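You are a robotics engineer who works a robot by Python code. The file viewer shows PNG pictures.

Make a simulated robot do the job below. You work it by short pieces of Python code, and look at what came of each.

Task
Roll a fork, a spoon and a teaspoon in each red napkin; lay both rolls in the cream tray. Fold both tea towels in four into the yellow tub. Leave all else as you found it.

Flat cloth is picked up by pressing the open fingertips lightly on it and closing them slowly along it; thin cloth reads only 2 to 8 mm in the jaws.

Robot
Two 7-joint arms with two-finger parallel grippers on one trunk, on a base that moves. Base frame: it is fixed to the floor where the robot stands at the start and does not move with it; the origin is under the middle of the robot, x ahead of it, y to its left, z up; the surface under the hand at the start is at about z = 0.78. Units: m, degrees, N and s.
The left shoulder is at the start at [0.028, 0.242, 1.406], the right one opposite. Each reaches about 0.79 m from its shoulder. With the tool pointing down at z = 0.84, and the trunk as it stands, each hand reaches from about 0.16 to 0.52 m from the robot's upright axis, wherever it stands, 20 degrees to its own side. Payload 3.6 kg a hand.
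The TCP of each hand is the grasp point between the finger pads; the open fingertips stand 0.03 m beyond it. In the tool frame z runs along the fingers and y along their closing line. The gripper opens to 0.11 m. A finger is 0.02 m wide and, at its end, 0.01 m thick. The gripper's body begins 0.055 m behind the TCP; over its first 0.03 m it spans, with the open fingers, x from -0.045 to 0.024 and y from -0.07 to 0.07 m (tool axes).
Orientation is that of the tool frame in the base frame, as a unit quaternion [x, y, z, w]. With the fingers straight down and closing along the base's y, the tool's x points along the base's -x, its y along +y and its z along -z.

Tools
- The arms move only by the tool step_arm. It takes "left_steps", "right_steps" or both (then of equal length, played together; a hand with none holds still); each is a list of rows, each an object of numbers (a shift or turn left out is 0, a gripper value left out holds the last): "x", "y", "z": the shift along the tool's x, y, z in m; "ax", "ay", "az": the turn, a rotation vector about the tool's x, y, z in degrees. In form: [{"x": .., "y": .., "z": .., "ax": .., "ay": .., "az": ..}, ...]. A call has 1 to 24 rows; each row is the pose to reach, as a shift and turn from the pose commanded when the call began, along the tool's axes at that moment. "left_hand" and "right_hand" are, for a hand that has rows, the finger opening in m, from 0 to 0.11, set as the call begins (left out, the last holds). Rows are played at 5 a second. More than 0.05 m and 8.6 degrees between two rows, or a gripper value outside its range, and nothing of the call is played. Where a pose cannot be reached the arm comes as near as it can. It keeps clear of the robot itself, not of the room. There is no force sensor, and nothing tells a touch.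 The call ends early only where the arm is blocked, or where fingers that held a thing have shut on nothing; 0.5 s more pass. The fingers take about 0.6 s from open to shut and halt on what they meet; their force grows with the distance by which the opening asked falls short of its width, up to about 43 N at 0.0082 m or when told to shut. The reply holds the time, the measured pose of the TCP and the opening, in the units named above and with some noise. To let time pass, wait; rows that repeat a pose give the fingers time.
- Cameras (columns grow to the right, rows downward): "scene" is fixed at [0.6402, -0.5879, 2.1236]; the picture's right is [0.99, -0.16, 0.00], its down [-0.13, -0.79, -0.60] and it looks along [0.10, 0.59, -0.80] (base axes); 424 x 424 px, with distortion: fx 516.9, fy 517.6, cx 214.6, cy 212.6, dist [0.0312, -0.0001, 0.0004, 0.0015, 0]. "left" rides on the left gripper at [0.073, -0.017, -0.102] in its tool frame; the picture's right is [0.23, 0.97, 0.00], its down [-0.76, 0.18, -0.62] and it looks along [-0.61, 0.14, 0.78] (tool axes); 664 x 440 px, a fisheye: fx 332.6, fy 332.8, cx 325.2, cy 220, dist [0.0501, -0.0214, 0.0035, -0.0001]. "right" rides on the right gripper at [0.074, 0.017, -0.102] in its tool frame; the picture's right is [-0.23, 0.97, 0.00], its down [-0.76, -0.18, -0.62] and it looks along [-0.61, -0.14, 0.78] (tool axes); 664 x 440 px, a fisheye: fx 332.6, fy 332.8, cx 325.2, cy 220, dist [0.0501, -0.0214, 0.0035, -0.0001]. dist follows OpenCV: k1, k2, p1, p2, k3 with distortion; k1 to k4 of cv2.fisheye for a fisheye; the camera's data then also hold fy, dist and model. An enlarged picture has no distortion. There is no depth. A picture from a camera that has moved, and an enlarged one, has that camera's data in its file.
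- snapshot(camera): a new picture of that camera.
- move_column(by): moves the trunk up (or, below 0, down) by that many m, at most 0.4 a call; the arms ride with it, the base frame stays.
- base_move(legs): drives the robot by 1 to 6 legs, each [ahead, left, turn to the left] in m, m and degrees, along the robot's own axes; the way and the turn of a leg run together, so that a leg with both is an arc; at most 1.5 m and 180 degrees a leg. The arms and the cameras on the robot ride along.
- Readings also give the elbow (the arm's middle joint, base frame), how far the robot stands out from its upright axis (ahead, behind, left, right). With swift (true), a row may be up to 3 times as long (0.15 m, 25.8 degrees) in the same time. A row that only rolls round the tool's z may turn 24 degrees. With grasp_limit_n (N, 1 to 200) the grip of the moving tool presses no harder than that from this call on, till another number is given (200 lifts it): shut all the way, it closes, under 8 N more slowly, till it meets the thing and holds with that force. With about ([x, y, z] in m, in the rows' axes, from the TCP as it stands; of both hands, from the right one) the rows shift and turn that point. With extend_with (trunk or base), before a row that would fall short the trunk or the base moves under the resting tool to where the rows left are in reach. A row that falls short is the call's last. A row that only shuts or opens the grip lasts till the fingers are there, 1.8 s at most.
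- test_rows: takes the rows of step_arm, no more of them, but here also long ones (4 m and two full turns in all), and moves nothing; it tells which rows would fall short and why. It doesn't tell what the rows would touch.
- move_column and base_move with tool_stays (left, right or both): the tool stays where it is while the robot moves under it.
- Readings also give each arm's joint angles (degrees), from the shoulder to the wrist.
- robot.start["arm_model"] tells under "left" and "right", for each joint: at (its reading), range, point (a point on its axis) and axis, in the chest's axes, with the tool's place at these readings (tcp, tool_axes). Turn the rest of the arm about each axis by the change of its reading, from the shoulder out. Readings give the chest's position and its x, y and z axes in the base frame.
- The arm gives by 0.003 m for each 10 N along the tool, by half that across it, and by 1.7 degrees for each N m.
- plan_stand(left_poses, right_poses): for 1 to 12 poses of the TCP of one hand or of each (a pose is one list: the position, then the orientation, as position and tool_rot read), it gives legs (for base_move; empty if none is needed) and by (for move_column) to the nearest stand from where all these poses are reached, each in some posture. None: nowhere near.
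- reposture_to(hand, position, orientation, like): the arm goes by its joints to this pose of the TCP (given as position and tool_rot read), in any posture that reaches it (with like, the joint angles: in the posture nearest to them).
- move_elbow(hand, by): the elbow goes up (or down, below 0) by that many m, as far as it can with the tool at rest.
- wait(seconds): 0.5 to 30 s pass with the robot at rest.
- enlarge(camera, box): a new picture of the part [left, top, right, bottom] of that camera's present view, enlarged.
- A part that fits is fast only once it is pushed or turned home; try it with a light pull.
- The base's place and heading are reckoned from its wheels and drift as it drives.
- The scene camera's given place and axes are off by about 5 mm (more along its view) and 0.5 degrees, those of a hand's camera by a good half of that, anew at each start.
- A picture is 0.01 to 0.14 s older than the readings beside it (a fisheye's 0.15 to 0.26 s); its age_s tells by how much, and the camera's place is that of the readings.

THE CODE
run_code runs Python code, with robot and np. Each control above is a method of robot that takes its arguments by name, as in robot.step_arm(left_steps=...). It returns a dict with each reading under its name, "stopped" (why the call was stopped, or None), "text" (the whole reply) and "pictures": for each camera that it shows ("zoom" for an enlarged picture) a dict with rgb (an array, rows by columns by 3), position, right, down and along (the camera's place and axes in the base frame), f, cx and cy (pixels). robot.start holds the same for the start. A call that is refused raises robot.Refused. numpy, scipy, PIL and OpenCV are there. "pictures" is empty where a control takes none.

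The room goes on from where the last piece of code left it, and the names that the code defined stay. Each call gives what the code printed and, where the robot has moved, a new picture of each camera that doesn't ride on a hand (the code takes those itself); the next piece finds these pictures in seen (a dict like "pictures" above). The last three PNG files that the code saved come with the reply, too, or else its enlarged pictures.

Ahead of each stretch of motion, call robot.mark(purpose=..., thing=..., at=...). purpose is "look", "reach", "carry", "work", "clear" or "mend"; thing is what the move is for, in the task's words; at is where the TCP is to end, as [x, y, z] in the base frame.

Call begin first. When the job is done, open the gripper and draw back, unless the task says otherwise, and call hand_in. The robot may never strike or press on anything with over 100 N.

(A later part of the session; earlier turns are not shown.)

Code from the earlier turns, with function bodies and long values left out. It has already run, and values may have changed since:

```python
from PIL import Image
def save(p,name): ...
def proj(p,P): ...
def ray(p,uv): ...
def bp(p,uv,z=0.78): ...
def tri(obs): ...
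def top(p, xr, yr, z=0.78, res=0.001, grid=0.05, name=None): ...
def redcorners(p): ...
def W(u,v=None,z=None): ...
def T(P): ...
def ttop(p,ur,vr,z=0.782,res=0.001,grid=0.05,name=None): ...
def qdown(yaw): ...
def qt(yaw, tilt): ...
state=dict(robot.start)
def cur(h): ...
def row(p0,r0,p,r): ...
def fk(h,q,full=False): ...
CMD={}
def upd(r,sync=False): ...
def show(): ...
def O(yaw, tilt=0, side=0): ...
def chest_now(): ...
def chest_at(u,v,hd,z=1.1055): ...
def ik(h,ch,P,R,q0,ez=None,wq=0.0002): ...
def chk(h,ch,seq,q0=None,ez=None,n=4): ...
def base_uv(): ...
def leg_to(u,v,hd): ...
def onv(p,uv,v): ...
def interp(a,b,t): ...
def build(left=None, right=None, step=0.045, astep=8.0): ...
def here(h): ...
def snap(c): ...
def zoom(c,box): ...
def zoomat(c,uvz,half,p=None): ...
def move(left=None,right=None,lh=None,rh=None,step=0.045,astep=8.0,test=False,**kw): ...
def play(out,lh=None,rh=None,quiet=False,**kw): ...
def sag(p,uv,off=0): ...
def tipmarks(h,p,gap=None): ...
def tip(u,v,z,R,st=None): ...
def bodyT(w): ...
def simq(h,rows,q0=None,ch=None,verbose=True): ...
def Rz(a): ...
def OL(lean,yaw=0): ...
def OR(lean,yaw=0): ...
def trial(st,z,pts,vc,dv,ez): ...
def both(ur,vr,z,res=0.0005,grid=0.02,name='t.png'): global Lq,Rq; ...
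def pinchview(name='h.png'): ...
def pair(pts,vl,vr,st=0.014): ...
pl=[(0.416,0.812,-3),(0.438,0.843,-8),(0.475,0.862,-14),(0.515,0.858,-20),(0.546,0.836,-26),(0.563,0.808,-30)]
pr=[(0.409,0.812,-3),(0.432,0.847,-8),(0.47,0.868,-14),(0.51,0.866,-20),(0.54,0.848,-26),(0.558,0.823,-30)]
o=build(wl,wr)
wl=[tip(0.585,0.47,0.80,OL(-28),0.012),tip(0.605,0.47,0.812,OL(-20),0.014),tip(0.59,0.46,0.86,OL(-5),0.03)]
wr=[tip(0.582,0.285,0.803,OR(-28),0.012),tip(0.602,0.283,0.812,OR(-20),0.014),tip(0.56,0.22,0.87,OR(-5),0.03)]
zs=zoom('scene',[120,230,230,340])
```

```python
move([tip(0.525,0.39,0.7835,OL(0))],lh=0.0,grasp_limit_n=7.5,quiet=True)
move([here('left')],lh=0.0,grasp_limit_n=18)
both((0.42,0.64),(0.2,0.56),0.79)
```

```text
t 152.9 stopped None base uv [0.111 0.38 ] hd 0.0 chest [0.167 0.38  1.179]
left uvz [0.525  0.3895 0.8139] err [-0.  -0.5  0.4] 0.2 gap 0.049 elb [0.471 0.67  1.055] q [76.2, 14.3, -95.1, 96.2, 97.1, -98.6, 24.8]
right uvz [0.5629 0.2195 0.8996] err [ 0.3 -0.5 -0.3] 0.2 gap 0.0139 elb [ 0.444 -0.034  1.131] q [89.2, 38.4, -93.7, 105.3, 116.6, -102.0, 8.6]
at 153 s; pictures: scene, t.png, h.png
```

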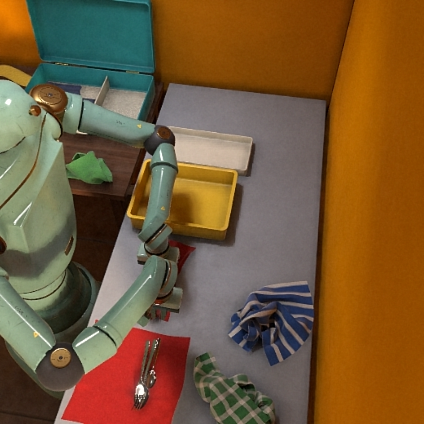

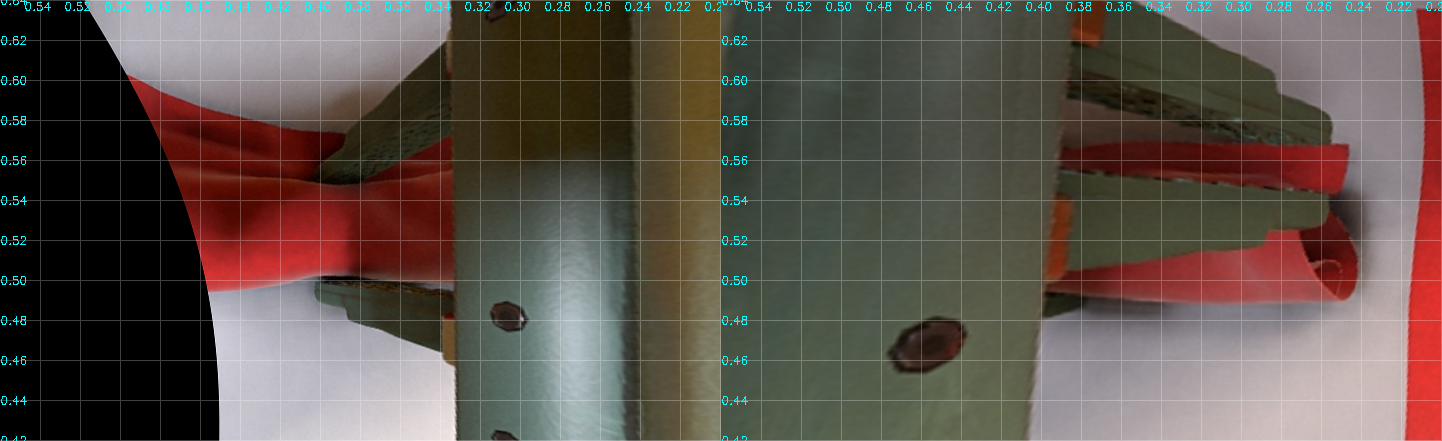

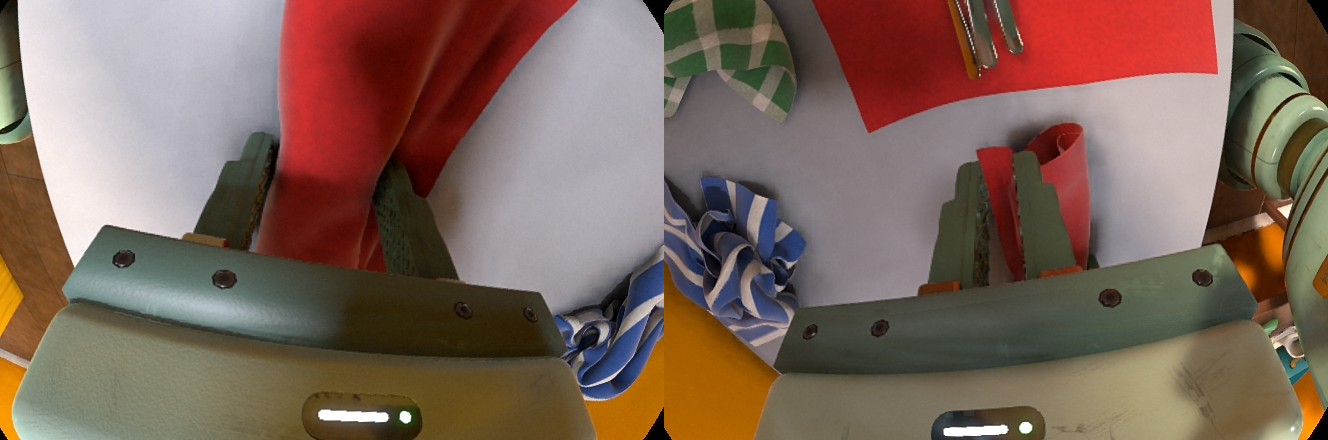

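```python
save(zoom('left',[190,40,470,320]),'l.png')
r=upd(robot.wait(seconds=0.5)); print(state['left_finger_gap'])
save(zoom('right',[330,120,500,290]),'r.png')
```

```text
0.0114
at 156 s; pictures: scene, l.png, r.png
```

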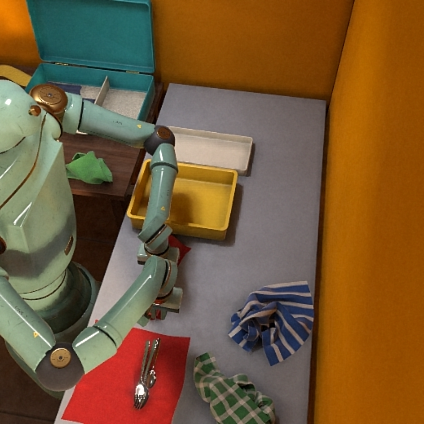

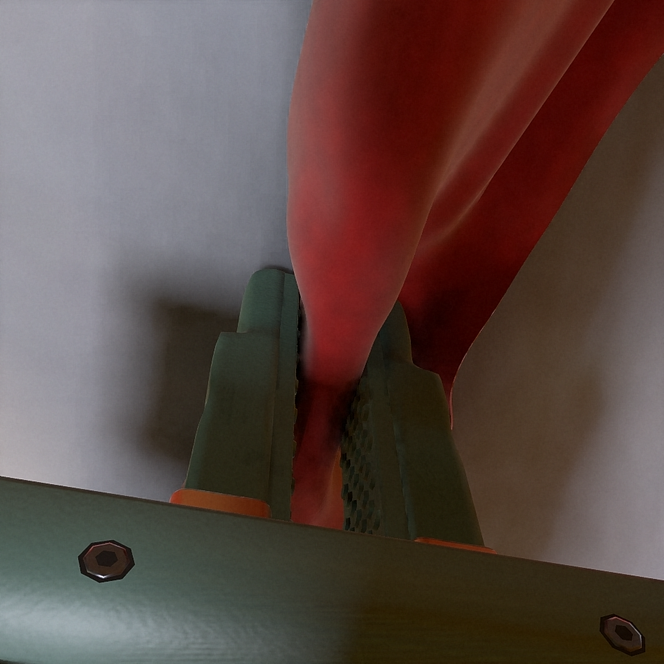

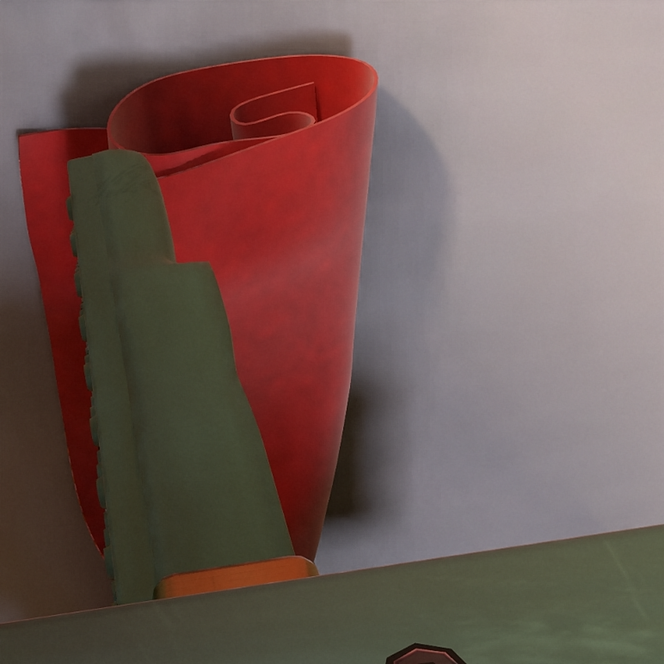

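```python
robot.mark(purpose='carry',thing='left roll',at=W(0.55,0.85,0.82).tolist())
move([tip(0.525,0.39,0.80,OL(0),0.009),tip(0.53,0.405,0.86,OL(0),0.02),tip(0.54,0.44,0.915,OL(0,6),0.025)])
Rq=zoom('right',[200,100,540,440]); Lq=snap('left')
Image.fromarray(np.hstack([Rq['rgb'][:440],Lq['rgb']])).save('h.png')
zs=zoom('scene',[100,190,230,320]); Image.fromarray(zs['rgb']).resize((848,848),Image.LANCZOS).save('z.png')
```

```text
t 158.6 stopped None base uv [0.111 0.38 ] hd 0.0 chest [0.168 0.38  1.179]
left uvz [0.5394 0.4391 0.9454] err [-0.6 -0.9  0.4] 0.4 gap 0.0112 elb [0.482 0.724 1.15 ] q [93.9, 24.5, -91.8, 108.8, 117.8, -106.0, 33.9]
right uvz [0.5629 0.2194 0.8994] err [ 0.3 -0.6 -0.5] 0.2 gap 0.0139 elb [ 0.444 -0.034  1.131] q [89.2, 38.4, -93.6, 105.3, 116.6, -102.0, 8.6]
at 159 s; pictures: scene, h.png, z.png
```

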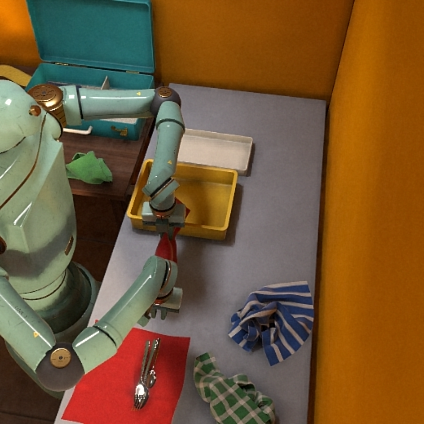

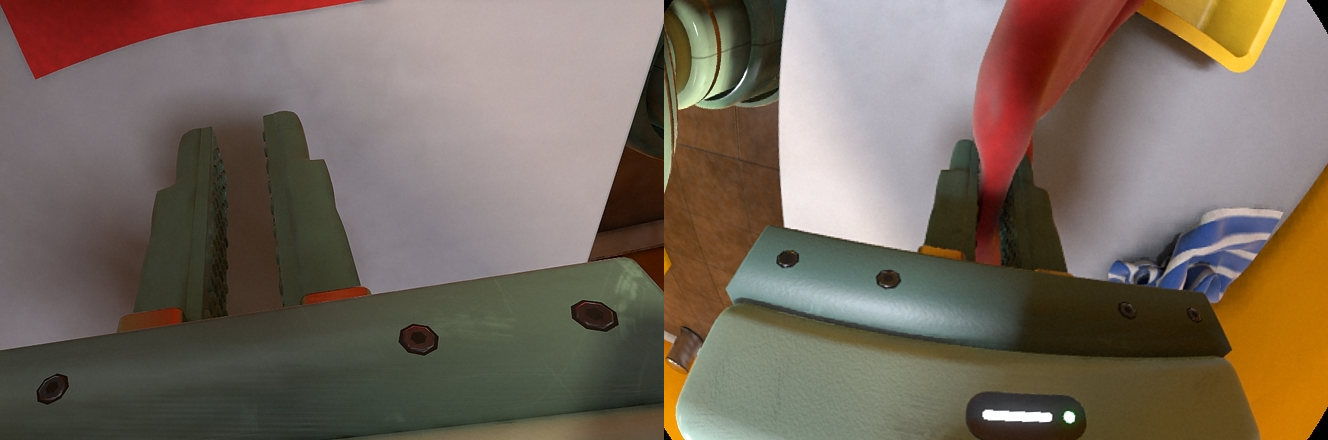

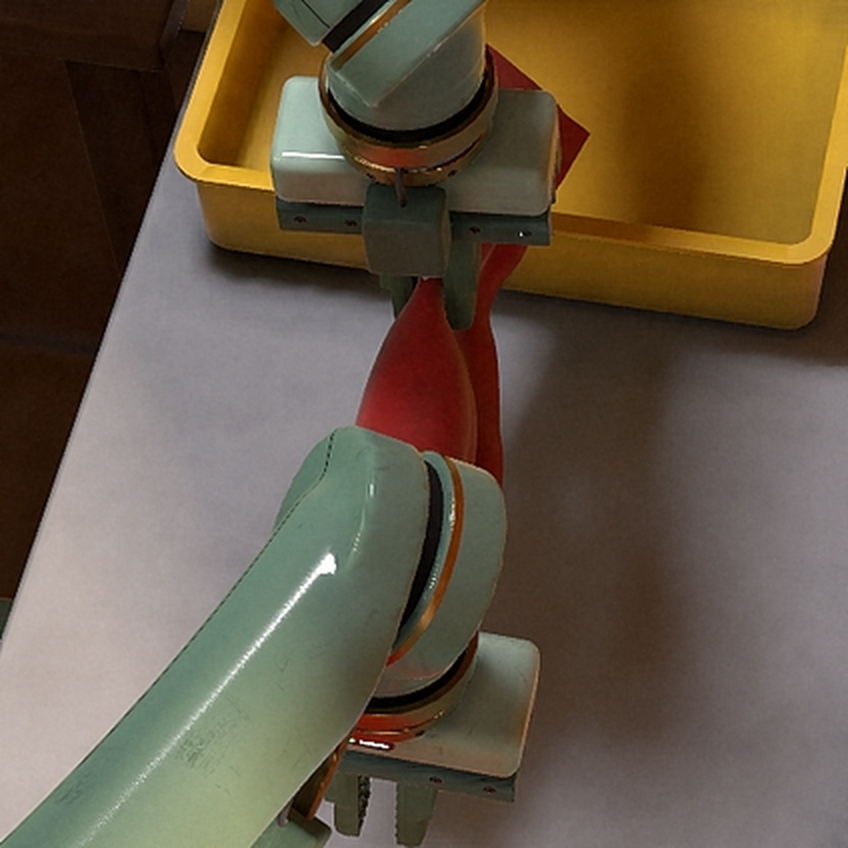

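```python
wp=[tip(0.555,0.62,0.93,OL(0,45),0.035),tip(0.553,0.79,0.92,OL(0,82),0.03),tip(0.552,0.84,0.89,OL(-8,90),0.02)]
simq('left',build(wp)['left'])
move(wp)
Lq=zoom('left',[60,0,500,440]); save(Lq,'l.png')
zs=zoom('scene',[150,80,260,190]); Image.fromarray(zs['rgb']).resize((848,848),Image.LANCZOS).save('z.png')
ttop(Lq,(0.34,0.76),(0.74,1.04),0.812,0.0006,0.02,'t.png')
```

```text
left pred q [ 92.  79. -95.  96. 123. -92.  42.] elbow [0.273 0.923 1.165] lowest [0.472 0.75  1.154] err 0.000
t 162.8 stopped None base uv [0.111 0.38 ] hd 0.0 chest [0.167 0.38  1.181]
left uvz [0.5524 0.8438 0.9194] err [ 0.4 -0.3 -0.3] 0.1 gap 0.0111 elb [0.272 0.923 1.163] q [89.5, 79.4, -91.7, 95.5, 122.4, -92.0, 42.4]
right uvz [0.563  0.2195 0.8996] err [ 0.4 -0.5 -0.3] 0.2 gap 0.0139 elb [ 0.443 -0.033  1.131] q [89.0, 38.4, -93.7, 105.1, 116.4, -101.9, 8.5]
at 163 s; pictures: scene, l.png, z.png, t.png
```

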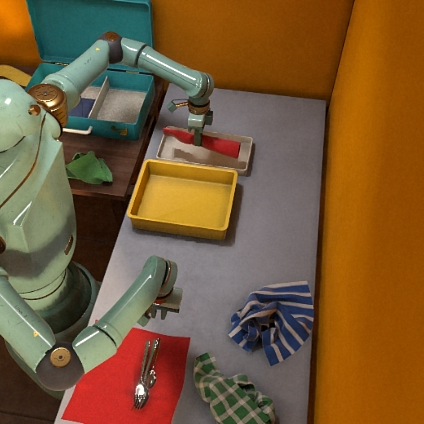

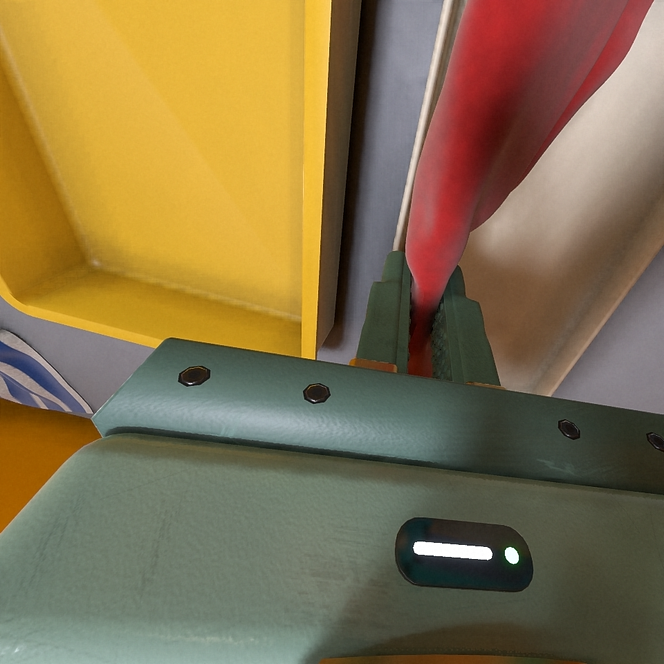

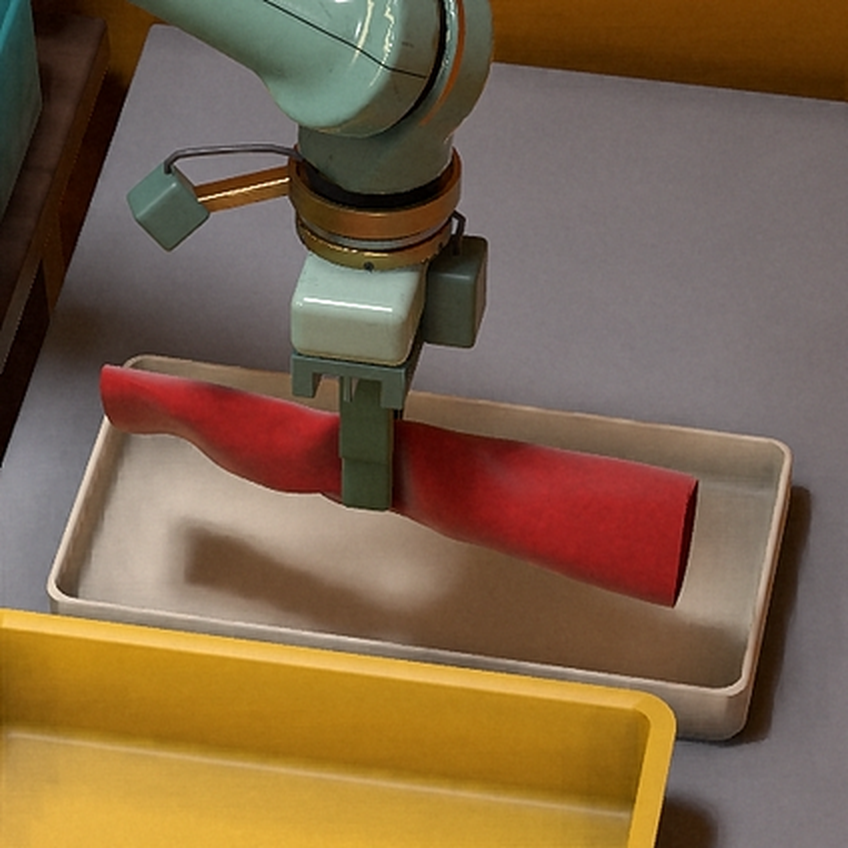

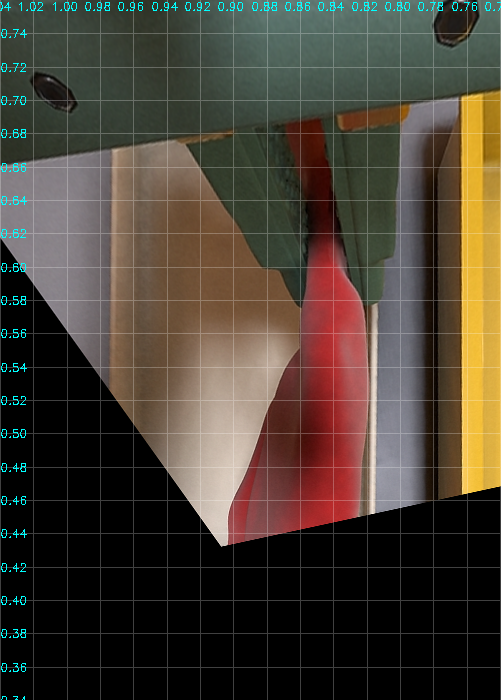

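```python
for ln in(-45,-52,-58):
    wp=[tip(0.552,0.835,0.87,OL(ln,90)),tip(0.552,0.828,0.835,OL(ln,90),0.02),tip(0.552,0.86,0.80,OL(-38,90),0.02)]
    move(wp,test=True); simq('left',build(wp)['left']); 
    for w in wp:
        B=bodyT(w); i=B[:,2].argmin(); print('  ',B[i].round(3),end='')
    print()
```

```text
10 rows; every row is in reach
left pred q [ 58.  67. -70.  54. 155. -96.   3.] elbow [0.305 0.898 1.089] lowest [0.305 0.898 1.089] err 0.000
   [0.597 0.945 0.881]   [0.597 0.938 0.846]   [0.597 0.967 0.824]
11 rows; every row is in reach
left pred q [  43.   63.  -41.   54.  143. -106.   11.] elbow [0.296 0.89  1.058] lowest [0.3   0.887 1.055] err 0.000
   [0.597 0.945 0.867]   [0.597 0.938 0.832]   [0.597 0.967 0.824]
12 rows; every row is in reach
left pred q [  35.   55.  -17.   54.  133. -119.   20.] elbow [0.295 0.873 1.025] lowest [0.317 0.863 1.025] err 0.000
   [0.597 0.944 0.856]   [0.597 0.937 0.821]   [0.597 0.967 0.824]
at 163 s; pictures: scene
```

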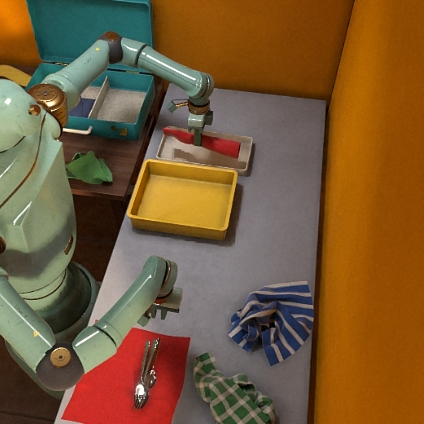

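```python
move([tip(0.552,0.838,0.858,OL(-55,90))],astep=7)
Lq=zoom('left',[60,0,500,440]); save(Lq,'l.png')
zs=zoom('scene',[150,80,260,190]); Image.fromarray(zs['rgb']).resize((848,848),Image.LANCZOS).save('z.png')
```

```text
t 165.3 stopped None base uv [0.111 0.38 ] hd 0.0 chest [0.167 0.38  1.18 ]
left uvz [0.5512 0.8624 0.8746] err [-0.8 -0.1 -0.6] 0.1 gap 0.0109 elb [0.304 0.886 1.055] q [44.2, 60.7, -34.6, 48.1, 163.8, -125.5, 20.8]
right uvz [0.5627 0.2198 0.8999] err [ 0.1 -0.2  0. ] 0.3 gap 0.0139 elb [ 0.443 -0.033  1.131] q [89.1, 38.4, -93.7, 105.2, 116.4, -101.9, 8.5]
at 165 s; pictures: scene, l.png, z.png
```

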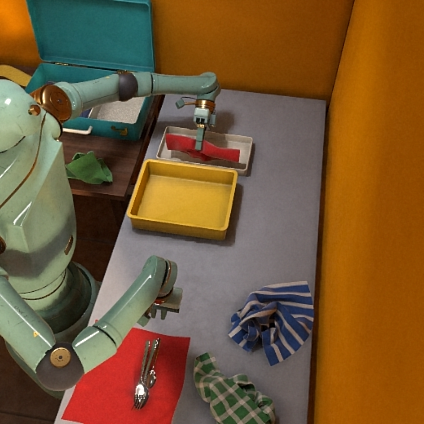

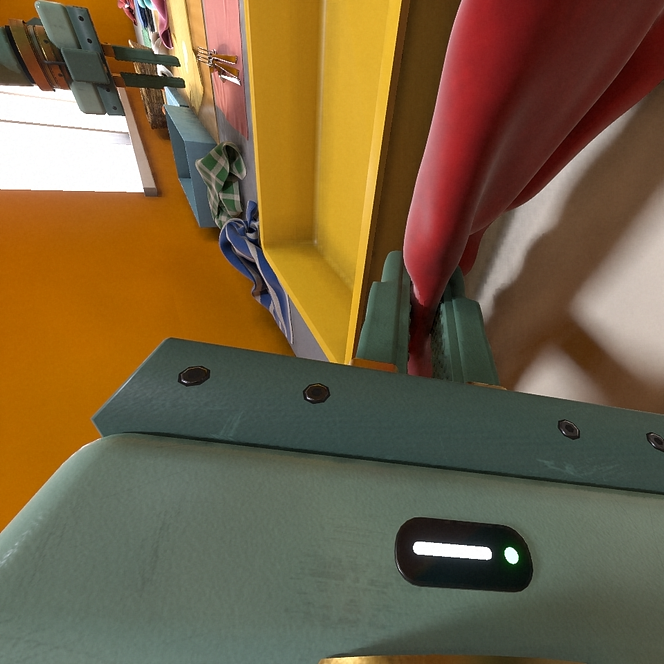

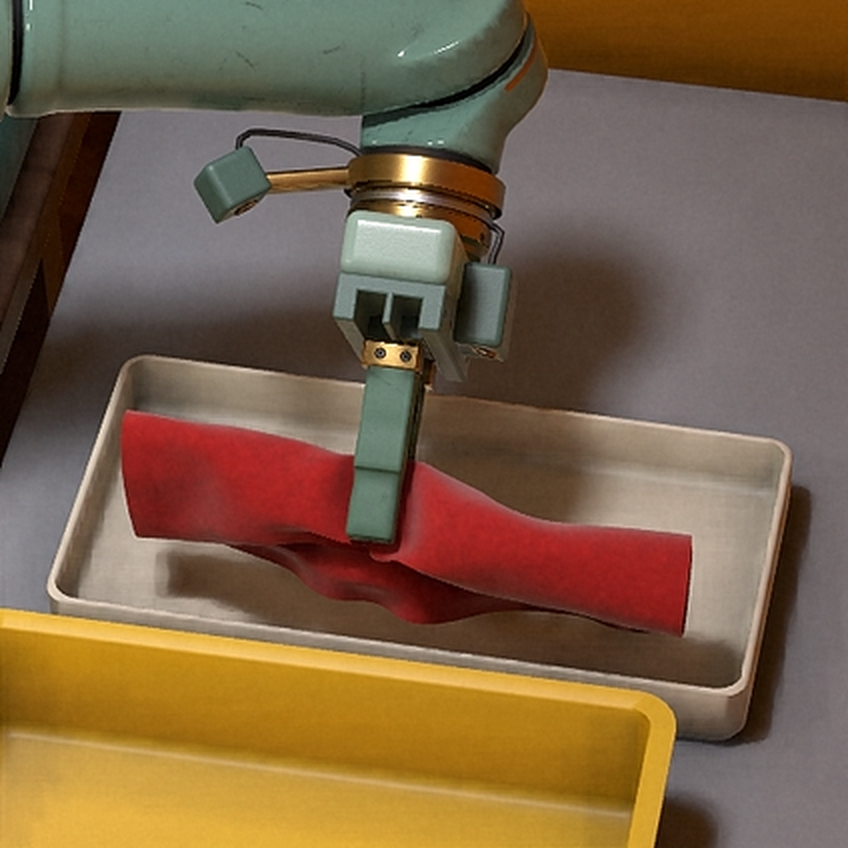

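```python
wp=[tip(0.553,0.829,0.842,OL(-55,90),0.012),tip(0.553,0.837,0.828,OL(-52,90),0.009),tip(0.553,0.849,0.813,OL(-46,90),0.009),tip(0.553,0.857,0.801,OL(-39,90),0.008)]
move(wp)
Lq=zoom('left',[60,0,500,440]); save(Lq,'l.png')
zs=zoom('scene',[150,80,260,190]); Image.fromarray(zs['rgb']).resize((848,848),Image.LANCZOS).save('z.png')
```

```text
t 168.2 stopped None base uv [0.111 0.38 ] hd 0.0 chest [0.167 0.38  1.181]
left uvz [0.5522 0.8757 0.8242] err [-0.8 -0.2 -0.1] 0.1 gap 0.0109 elb [0.294 0.884 1.043] q [38.9, 59.7, -29.9, 54.1, 139.8, -111.8, 15.0]
right uvz [0.5628 0.2197 0.8997] err [ 0.2 -0.3 -0.2] 0.2 gap 0.0139 elb [ 0.443 -0.033  1.131] q [89.0, 38.4, -93.7, 105.1, 116.4, -101.9, 8.5]
at 168 s; pictures: scene, l.png, z.png
```

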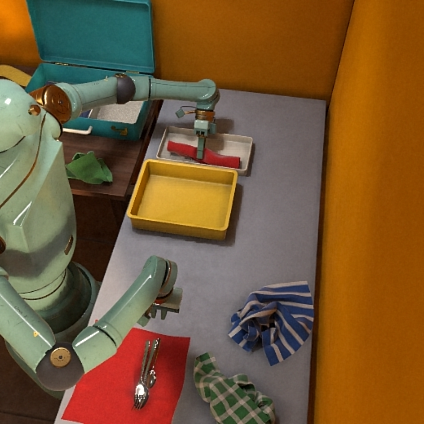

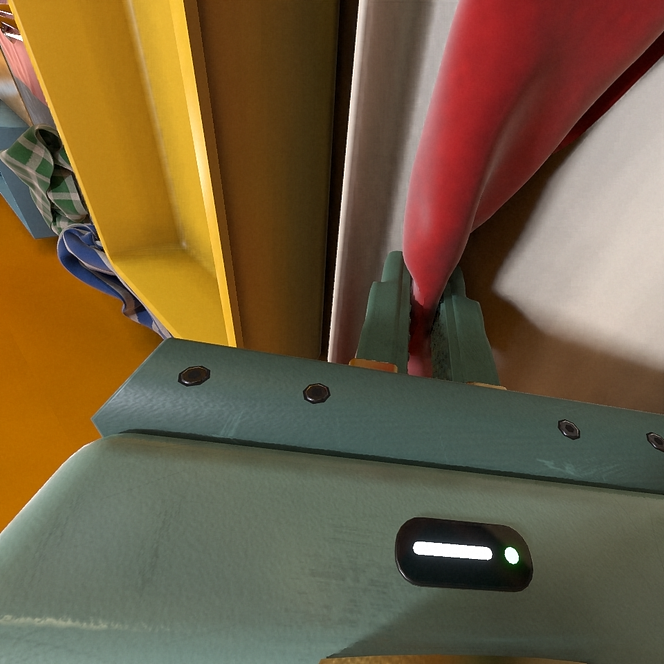

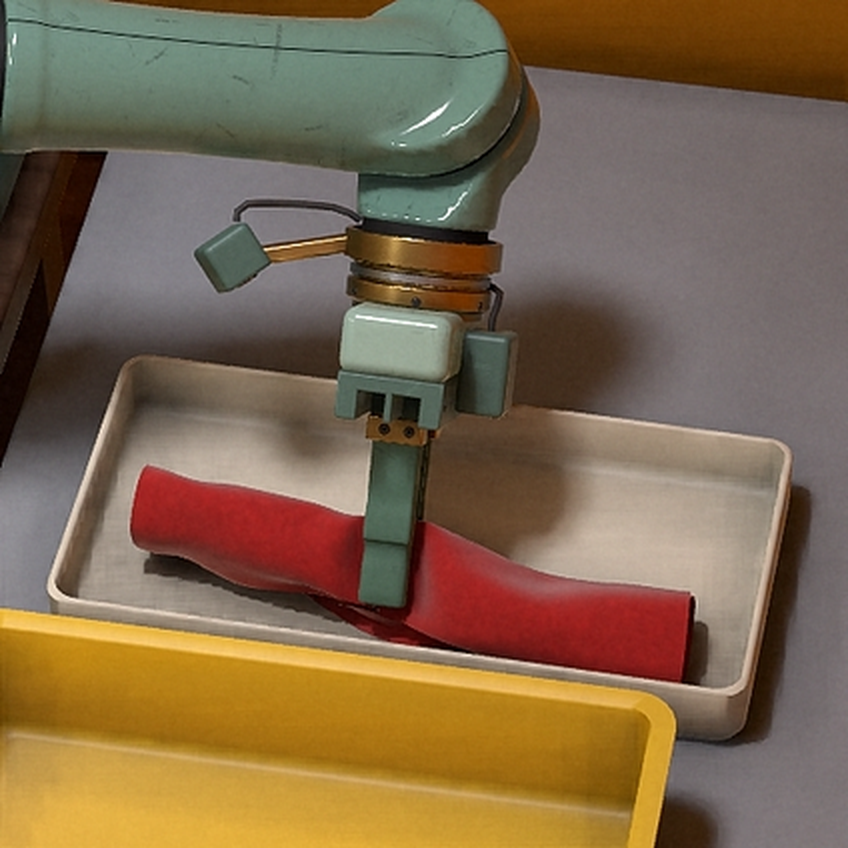

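```python
move([tip(0.553,0.858,0.798,OL(-35,90),0.008)],quiet=True)
robot.mark(purpose='clear',thing='left roll',at=W(0.55,0.85,0.95).tolist())
move([tip(0.553,0.858,0.80,OL(-35,90))],lh=0.034,quiet=True)
move([tip(0.553,0.872,0.82,OL(-33,90),0.008),tip(0.553,0.885,0.85,OL(-25,90),0.015),tip(0.5,0.80,0.915,OL(0,70),0.035)])
Lq=snap('left'); save(Lq,'l.png')
zs=zoom('scene',[150,90,260,200]); Image.fromarray(zs['rgb']).resize((848,848),Image.LANCZOS).save('z.png')
ttop(Lq,(0.34,0.76),(0.74,1.04),0.795,0.0006,0.02,'t.png')
```

```text
t 172.4 stopped None base uv [0.111 0.38 ] hd 0.0 chest [0.167 0.381 1.18 ]
left uvz [0.4995 0.8002 0.9449] err [-0.5  0.2 -0.1] 0.2 gap 0.0338 elb [0.239 0.927 1.136] q [38.6, 81.4, -33.1, 117.4, 117.8, -110.5, 47.9]
right uvz [0.5627 0.2203 0.8998] err [ 0.1  0.3 -0.1] 0.3 gap 0.0139 elb [ 0.443 -0.033  1.131] q [89.0, 38.3, -93.7, 105.1, 116.4, -101.9, 8.5]
at 172 s; pictures: scene, l.png, z.png, t.png
```

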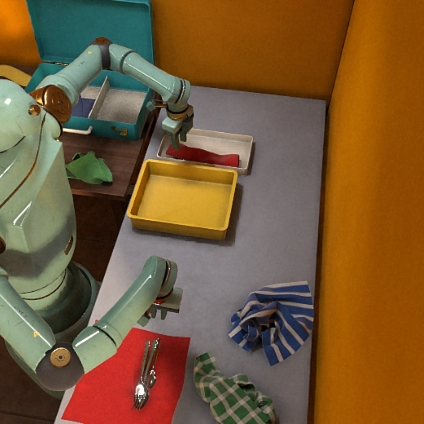

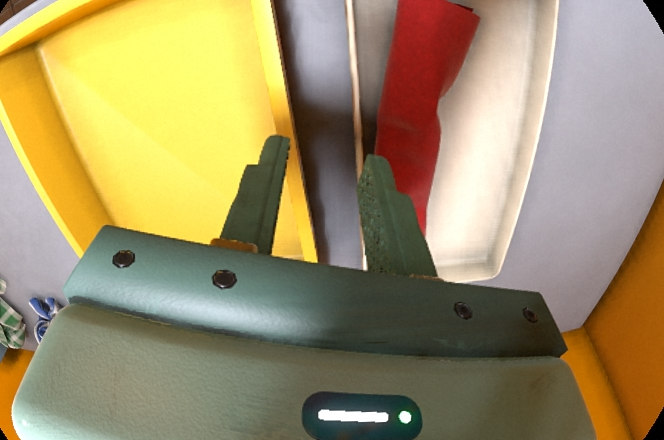

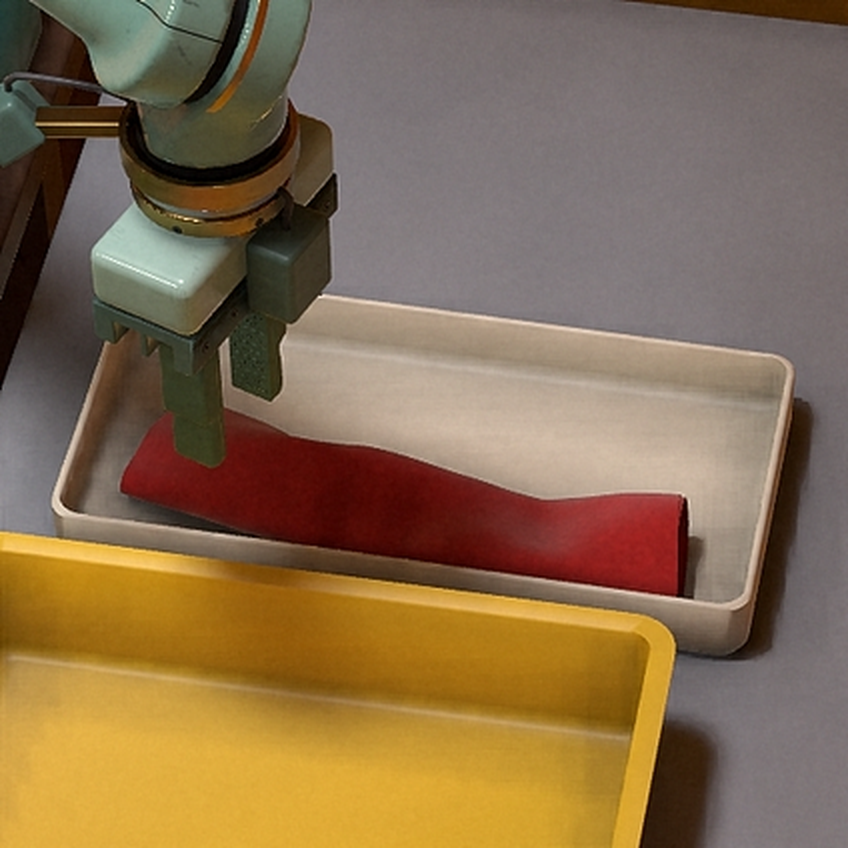

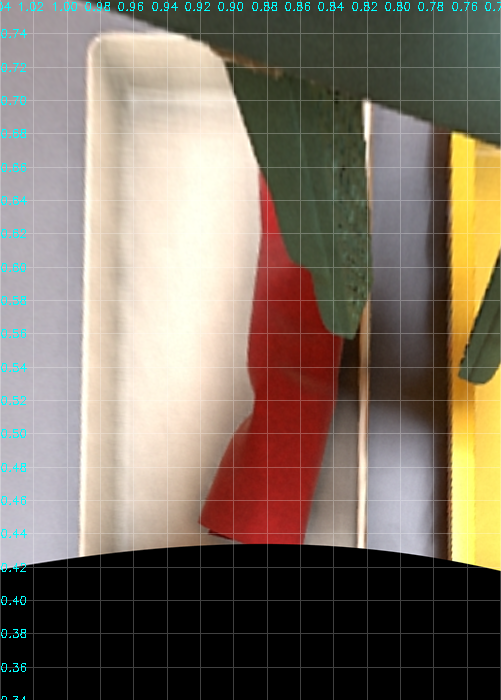

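```python
robot.mark(purpose='reach',thing='right napkin',at=W(0.622,0.172,0.81).tolist())
r=upd(robot.base_move(legs=[leg_to(0.11,0.085,0)]),True); show()
wl=[tip(0.57,0.33,0.9,OL(0,30)),tip(0.61,0.172,0.835,OL(0))]
wr=[tip(0.59,-0.04,0.86,OR(-2)),tip(0.615,-0.006,0.84,OR(0))]
o=build(wl,wr); simq('left',o['left']); simq('right',o['right'])
move(wl,wr,lh=0.032,rh=0.032)
both((0.46,0.70),(-0.09,0.27),0.782)
```

```text
t 174.6 stopped None base uv [0.108 0.083] hd 0.0 chest [0.162 0.084 1.18 ]
left uvz [0.4916 0.5057 0.9446] err [0. 0. 0.] 0.0 gap 0.0338 elb [0.231 0.631 1.136] q [38.5, 81.5, -33.1, 117.5, 117.9, -110.4, 47.8]
right uvz [ 0.5591 -0.0738  0.8999] err [0. 0. 0.] 0.0 gap 0.0139 elb [ 0.441 -0.328  1.131] q [89.0, 38.4, -93.6, 105.1, 116.4, -101.9, 8.5]
left pred q [  58.   15.  -53.   88.   99. -137.   15.] elbow [0.423 0.383 0.988] lowest [0.423 0.383 0.988] err 0.000
right pred q [ 85.  23. -93.  88. 108. -98.   6.] elbow [ 0.472 -0.253  1.108] lowest [ 0.472 -0.253  1.108] err 0.000
t 177.5 stopped None base uv [0.108 0.083] hd 0.0 chest [0.162 0.083 1.181]
left uvz [0.6105 0.1709 0.8646] err [ 0.5 -1.1 -0.4] 0.4 gap 0.0309 elb [0.42  0.375 0.982] q [56.1, 13.3, -50.4, 87.9, 98.7, -140.4, 15.3]
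right uvz [ 0.6146 -0.0069  0.8698] err [-0.4 -0.9 -0.2] 0.4 gap 0.032 elb [ 0.472 -0.256  1.108] q [85.5, 23.5, -92.6, 88.0, 107.8, -97.8, 5.5]
at 178 s; pictures: scene, t.png, h.png
```

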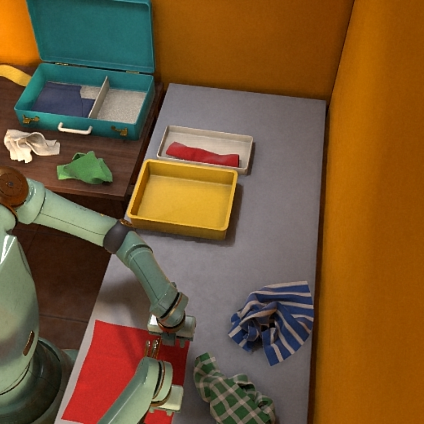

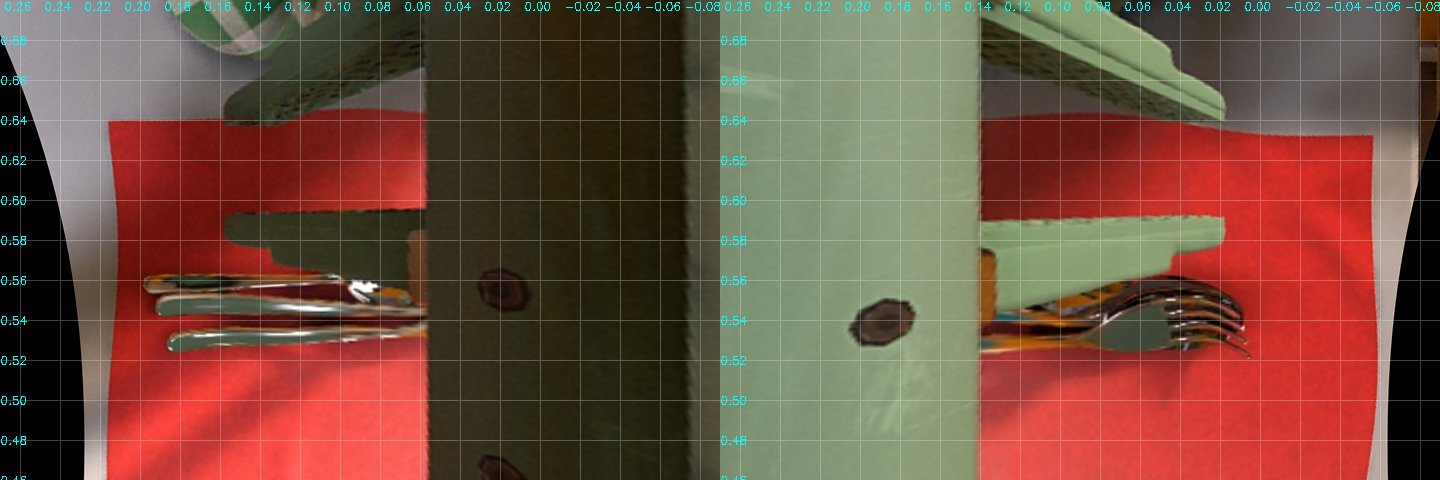

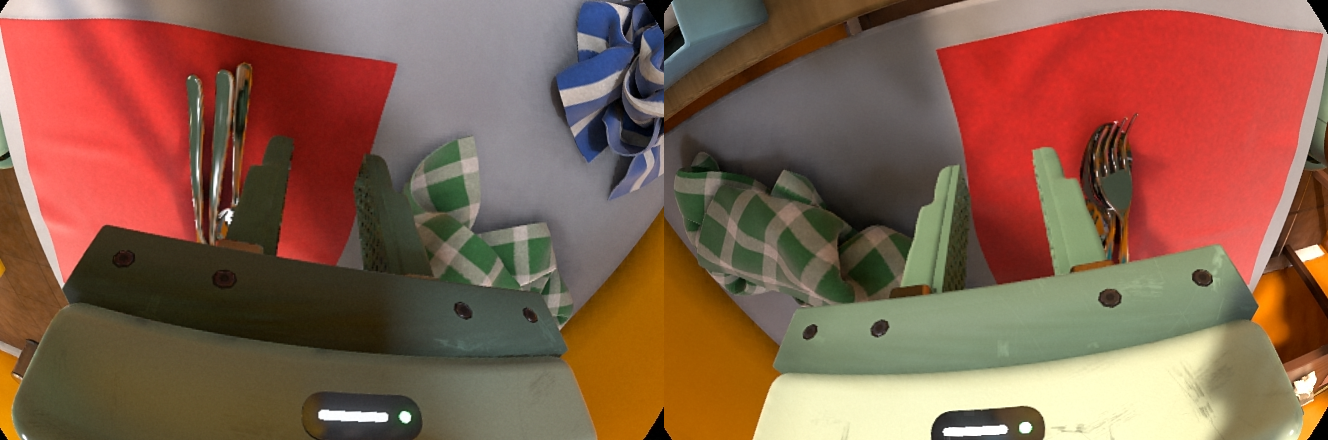

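```python
r=upd(robot.move_elbow(hand='left',by=0.13)); CMD['left']=cur('left')
VL,VR=0.168,-0.011
move([tip(0.6185,VL,0.796,OL(0),0.02),tip(0.6185,VL,0.7795,OL(0),0.008)],[tip(0.6165,VR,0.796,OR(0),0.02),tip(0.6165,VR,0.78,OR(0),0.008)])
robot.mark(purpose='work',thing='right napkin',at=W(0.6185,VL,0.81).tolist())
move([here('left')],[here('right')],lh=0.0,rh=0.0,grasp_limit_n=7.5)
both((0.46,0.70),(-0.09,0.27),0.785); pinchview()
```

```text
t 180.8 stopped None base uv [0.108 0.083] hd 0.0 chest [0.161 0.083 1.18 ]
left uvz [0.6184 0.1669 0.8123] err [-0.1 -1.1  2.8] 0.2 gap 0.0308 elb [0.467 0.402 1.077] q [80.1, 19.4, -94.7, 79.9, 101.1, -91.3, -0.1]
right uvz [ 0.6162 -0.0116  0.8129] err [-0.3 -0.6  2.9] 0.4 gap 0.0318 elb [ 0.464 -0.249  1.074] q [78.9, 22.2, -93.0, 82.6, 100.1, -92.1, 0.2]
t 183.1 stopped None base uv [0.108 0.083] hd 0.0 chest [0.162 0.083 1.18 ]
left uvz [0.6182 0.167  0.8123] err [-0.3 -1.   2.8] 0.4 gap 0.0019 elb [0.467 0.404 1.077] q [80.0, 19.7, -94.5, 80.2, 101.1, -91.0, -0.3]
right uvz [ 0.6164 -0.0117  0.8129] err [-0.1 -0.7  2.9] 0.5 gap 0.0066 elb [ 0.464 -0.249  1.074] q [78.9, 22.4, -92.9, 82.8, 100.0, -92.0, 0.4]
at 183 s; pictures: scene, t.png, h.png
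```

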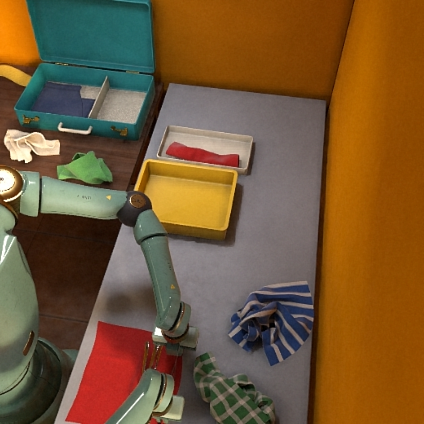

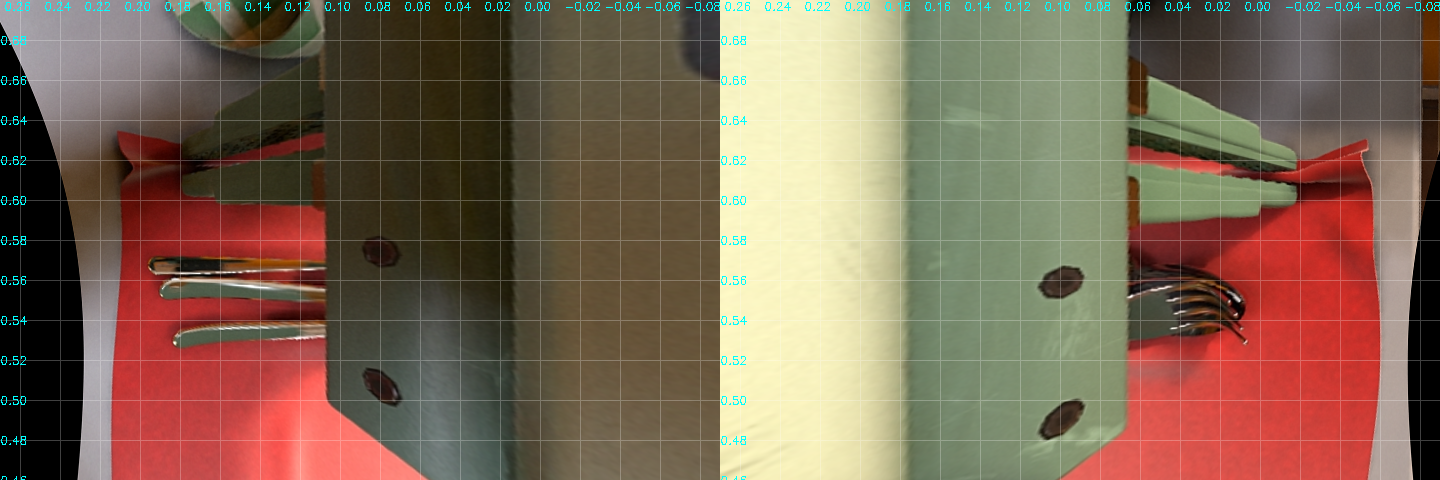

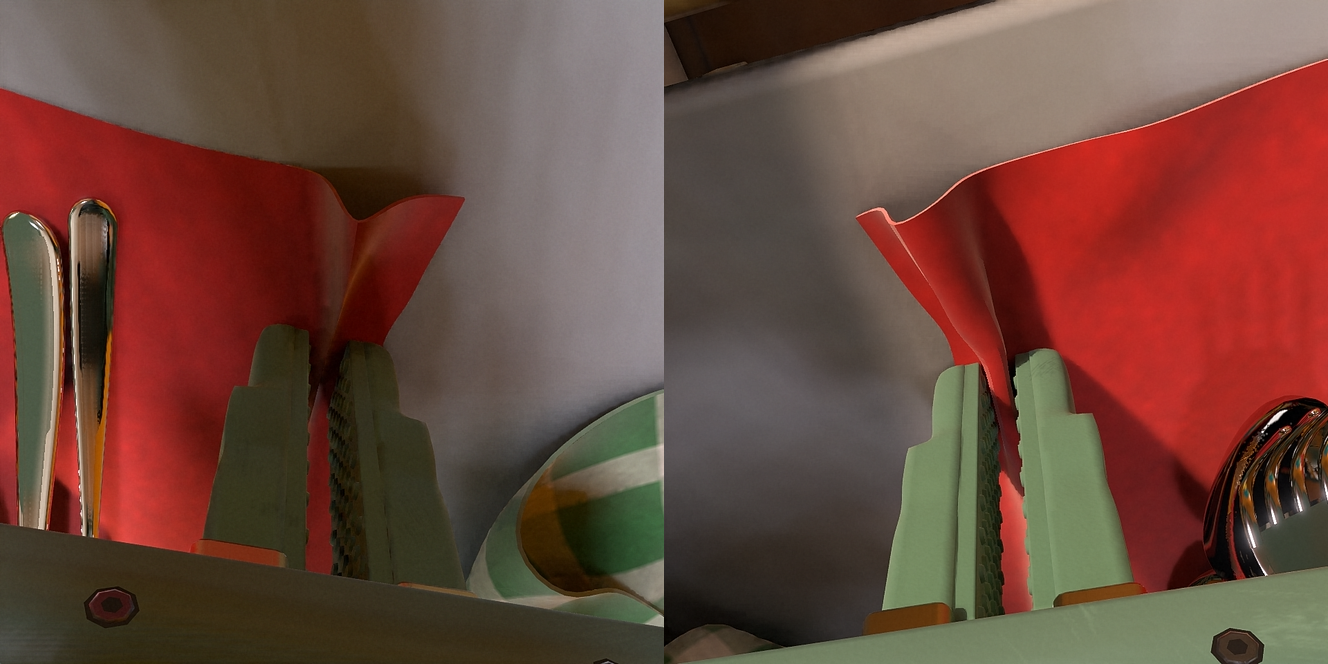

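```python
pts=[(0.612,0.80,3),(0.598,0.818,10),(0.577,0.828,18),(0.552,0.83,26),(0.529,0.823,33),(0.515,0.81,37),(0.511,0.801,38)]
wl,wr=pair(pts,VL+0.001,VR-0.001)
robot.mark(purpose='work',thing='right napkin',at=W(wl[-1][0]).tolist())
move(wl,wr,lh=0.0,rh=0.0,grasp_limit_n=20)
pinchview()
zs=zoom('scene',[90,314,200,424]); Image.fromarray(zs['rgb']).resize((848,848),Image.LANCZOS).save('z.png')
```

```text
t 186.4 stopped None base uv [0.108 0.083] hd 0.0 chest [0.162 0.083 1.181]
left uvz [0.4916 0.1683 0.825 ] err [-0.9 -0.7  0.4] 0.3 gap 0.0017 elb [0.442 0.441 1.049] q [74.6, 26.4, -112.4, 126.8, 53.3, -112.5, 58.1]
right uvz [ 0.4919 -0.0128  0.8243] err [-0.7 -0.8 -0.3] 0.2 gap 0.0065 elb [ 0.431 -0.29   1.04 ] q [71.7, 29.9, -110.1, 128.1, 50.6, -112.5, 55.5]
at 187 s; pictures: scene, h.png, z.png
```

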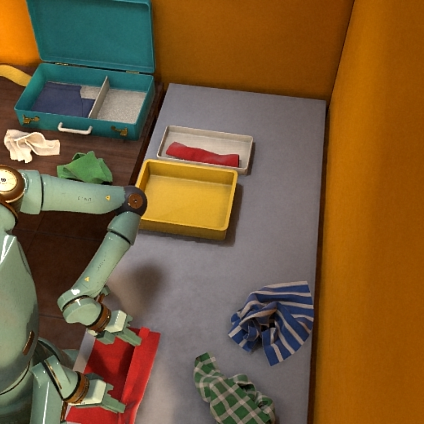

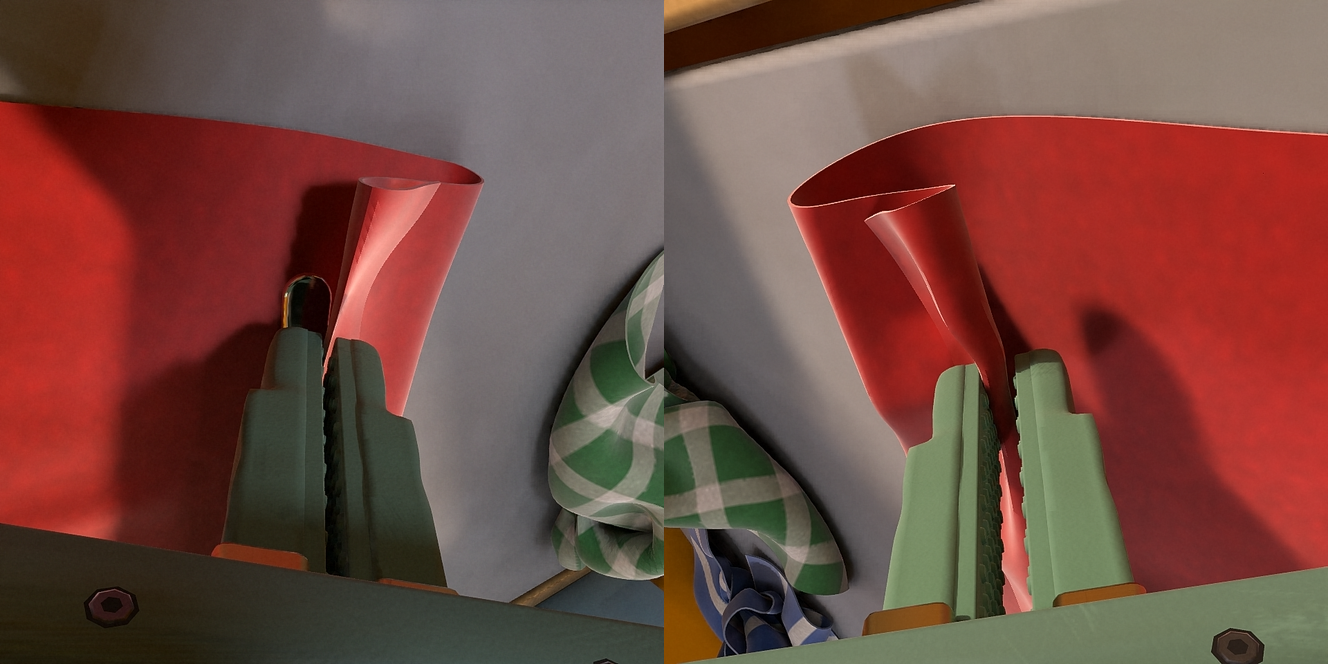

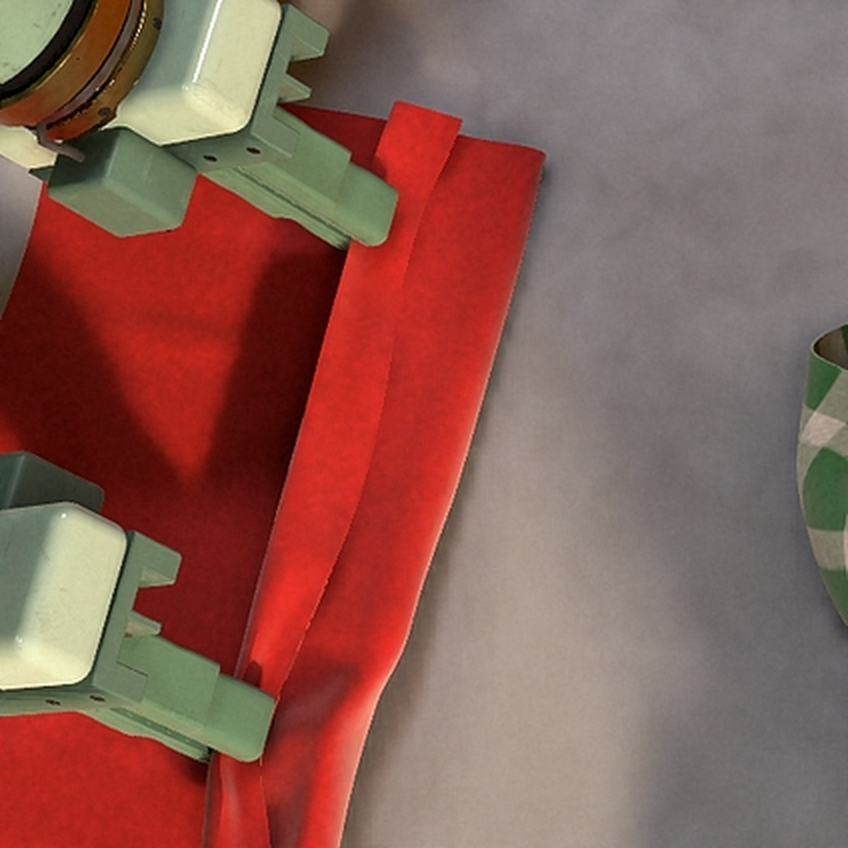

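```python
robot.mark(purpose='clear',thing='right napkin',at=W(0.41,VL,0.86).tolist())
move([here('left')],[here('right')],lh=0.014,rh=0.014,quiet=True)
wl,wr=pair([(0.494,0.803,36),(0.468,0.816,28)],VL,VR,0.011)
wl2,wr2=pair([(0.41,0.825,0)],VL,VR,0.03)
move(wl+wl2,wr+wr2)
both((0.34,0.6),(-0.09,0.27),0.783)
zs=zoom('scene',[80,314,190,424]); Image.fromarray(zs['rgb']).resize((848,848),Image.LANCZOS).save('z.png')
```

```text
t 189.5 stopped None base uv [0.108 0.083] hd 0.0 chest [0.162 0.083 1.181]
left uvz [0.4099 0.1673 0.8553] err [-0.1 -0.7  0.3] 0.2 gap 0.0138 elb [0.448 0.452 1.077] q [79.1, 29.1, -100.1, 129.7, 97.0, -104.3, 45.5]
right uvz [ 0.4096 -0.0117  0.8548] err [-0.4 -0.7 -0.2] 0.3 gap 0.0145 elb [ 0.441 -0.298  1.069] q [76.8, 31.9, -98.3, 131.2, 96.8, -106.6, 45.4]
at 190 s; pictures: scene, t.png, h.png, z.png
```

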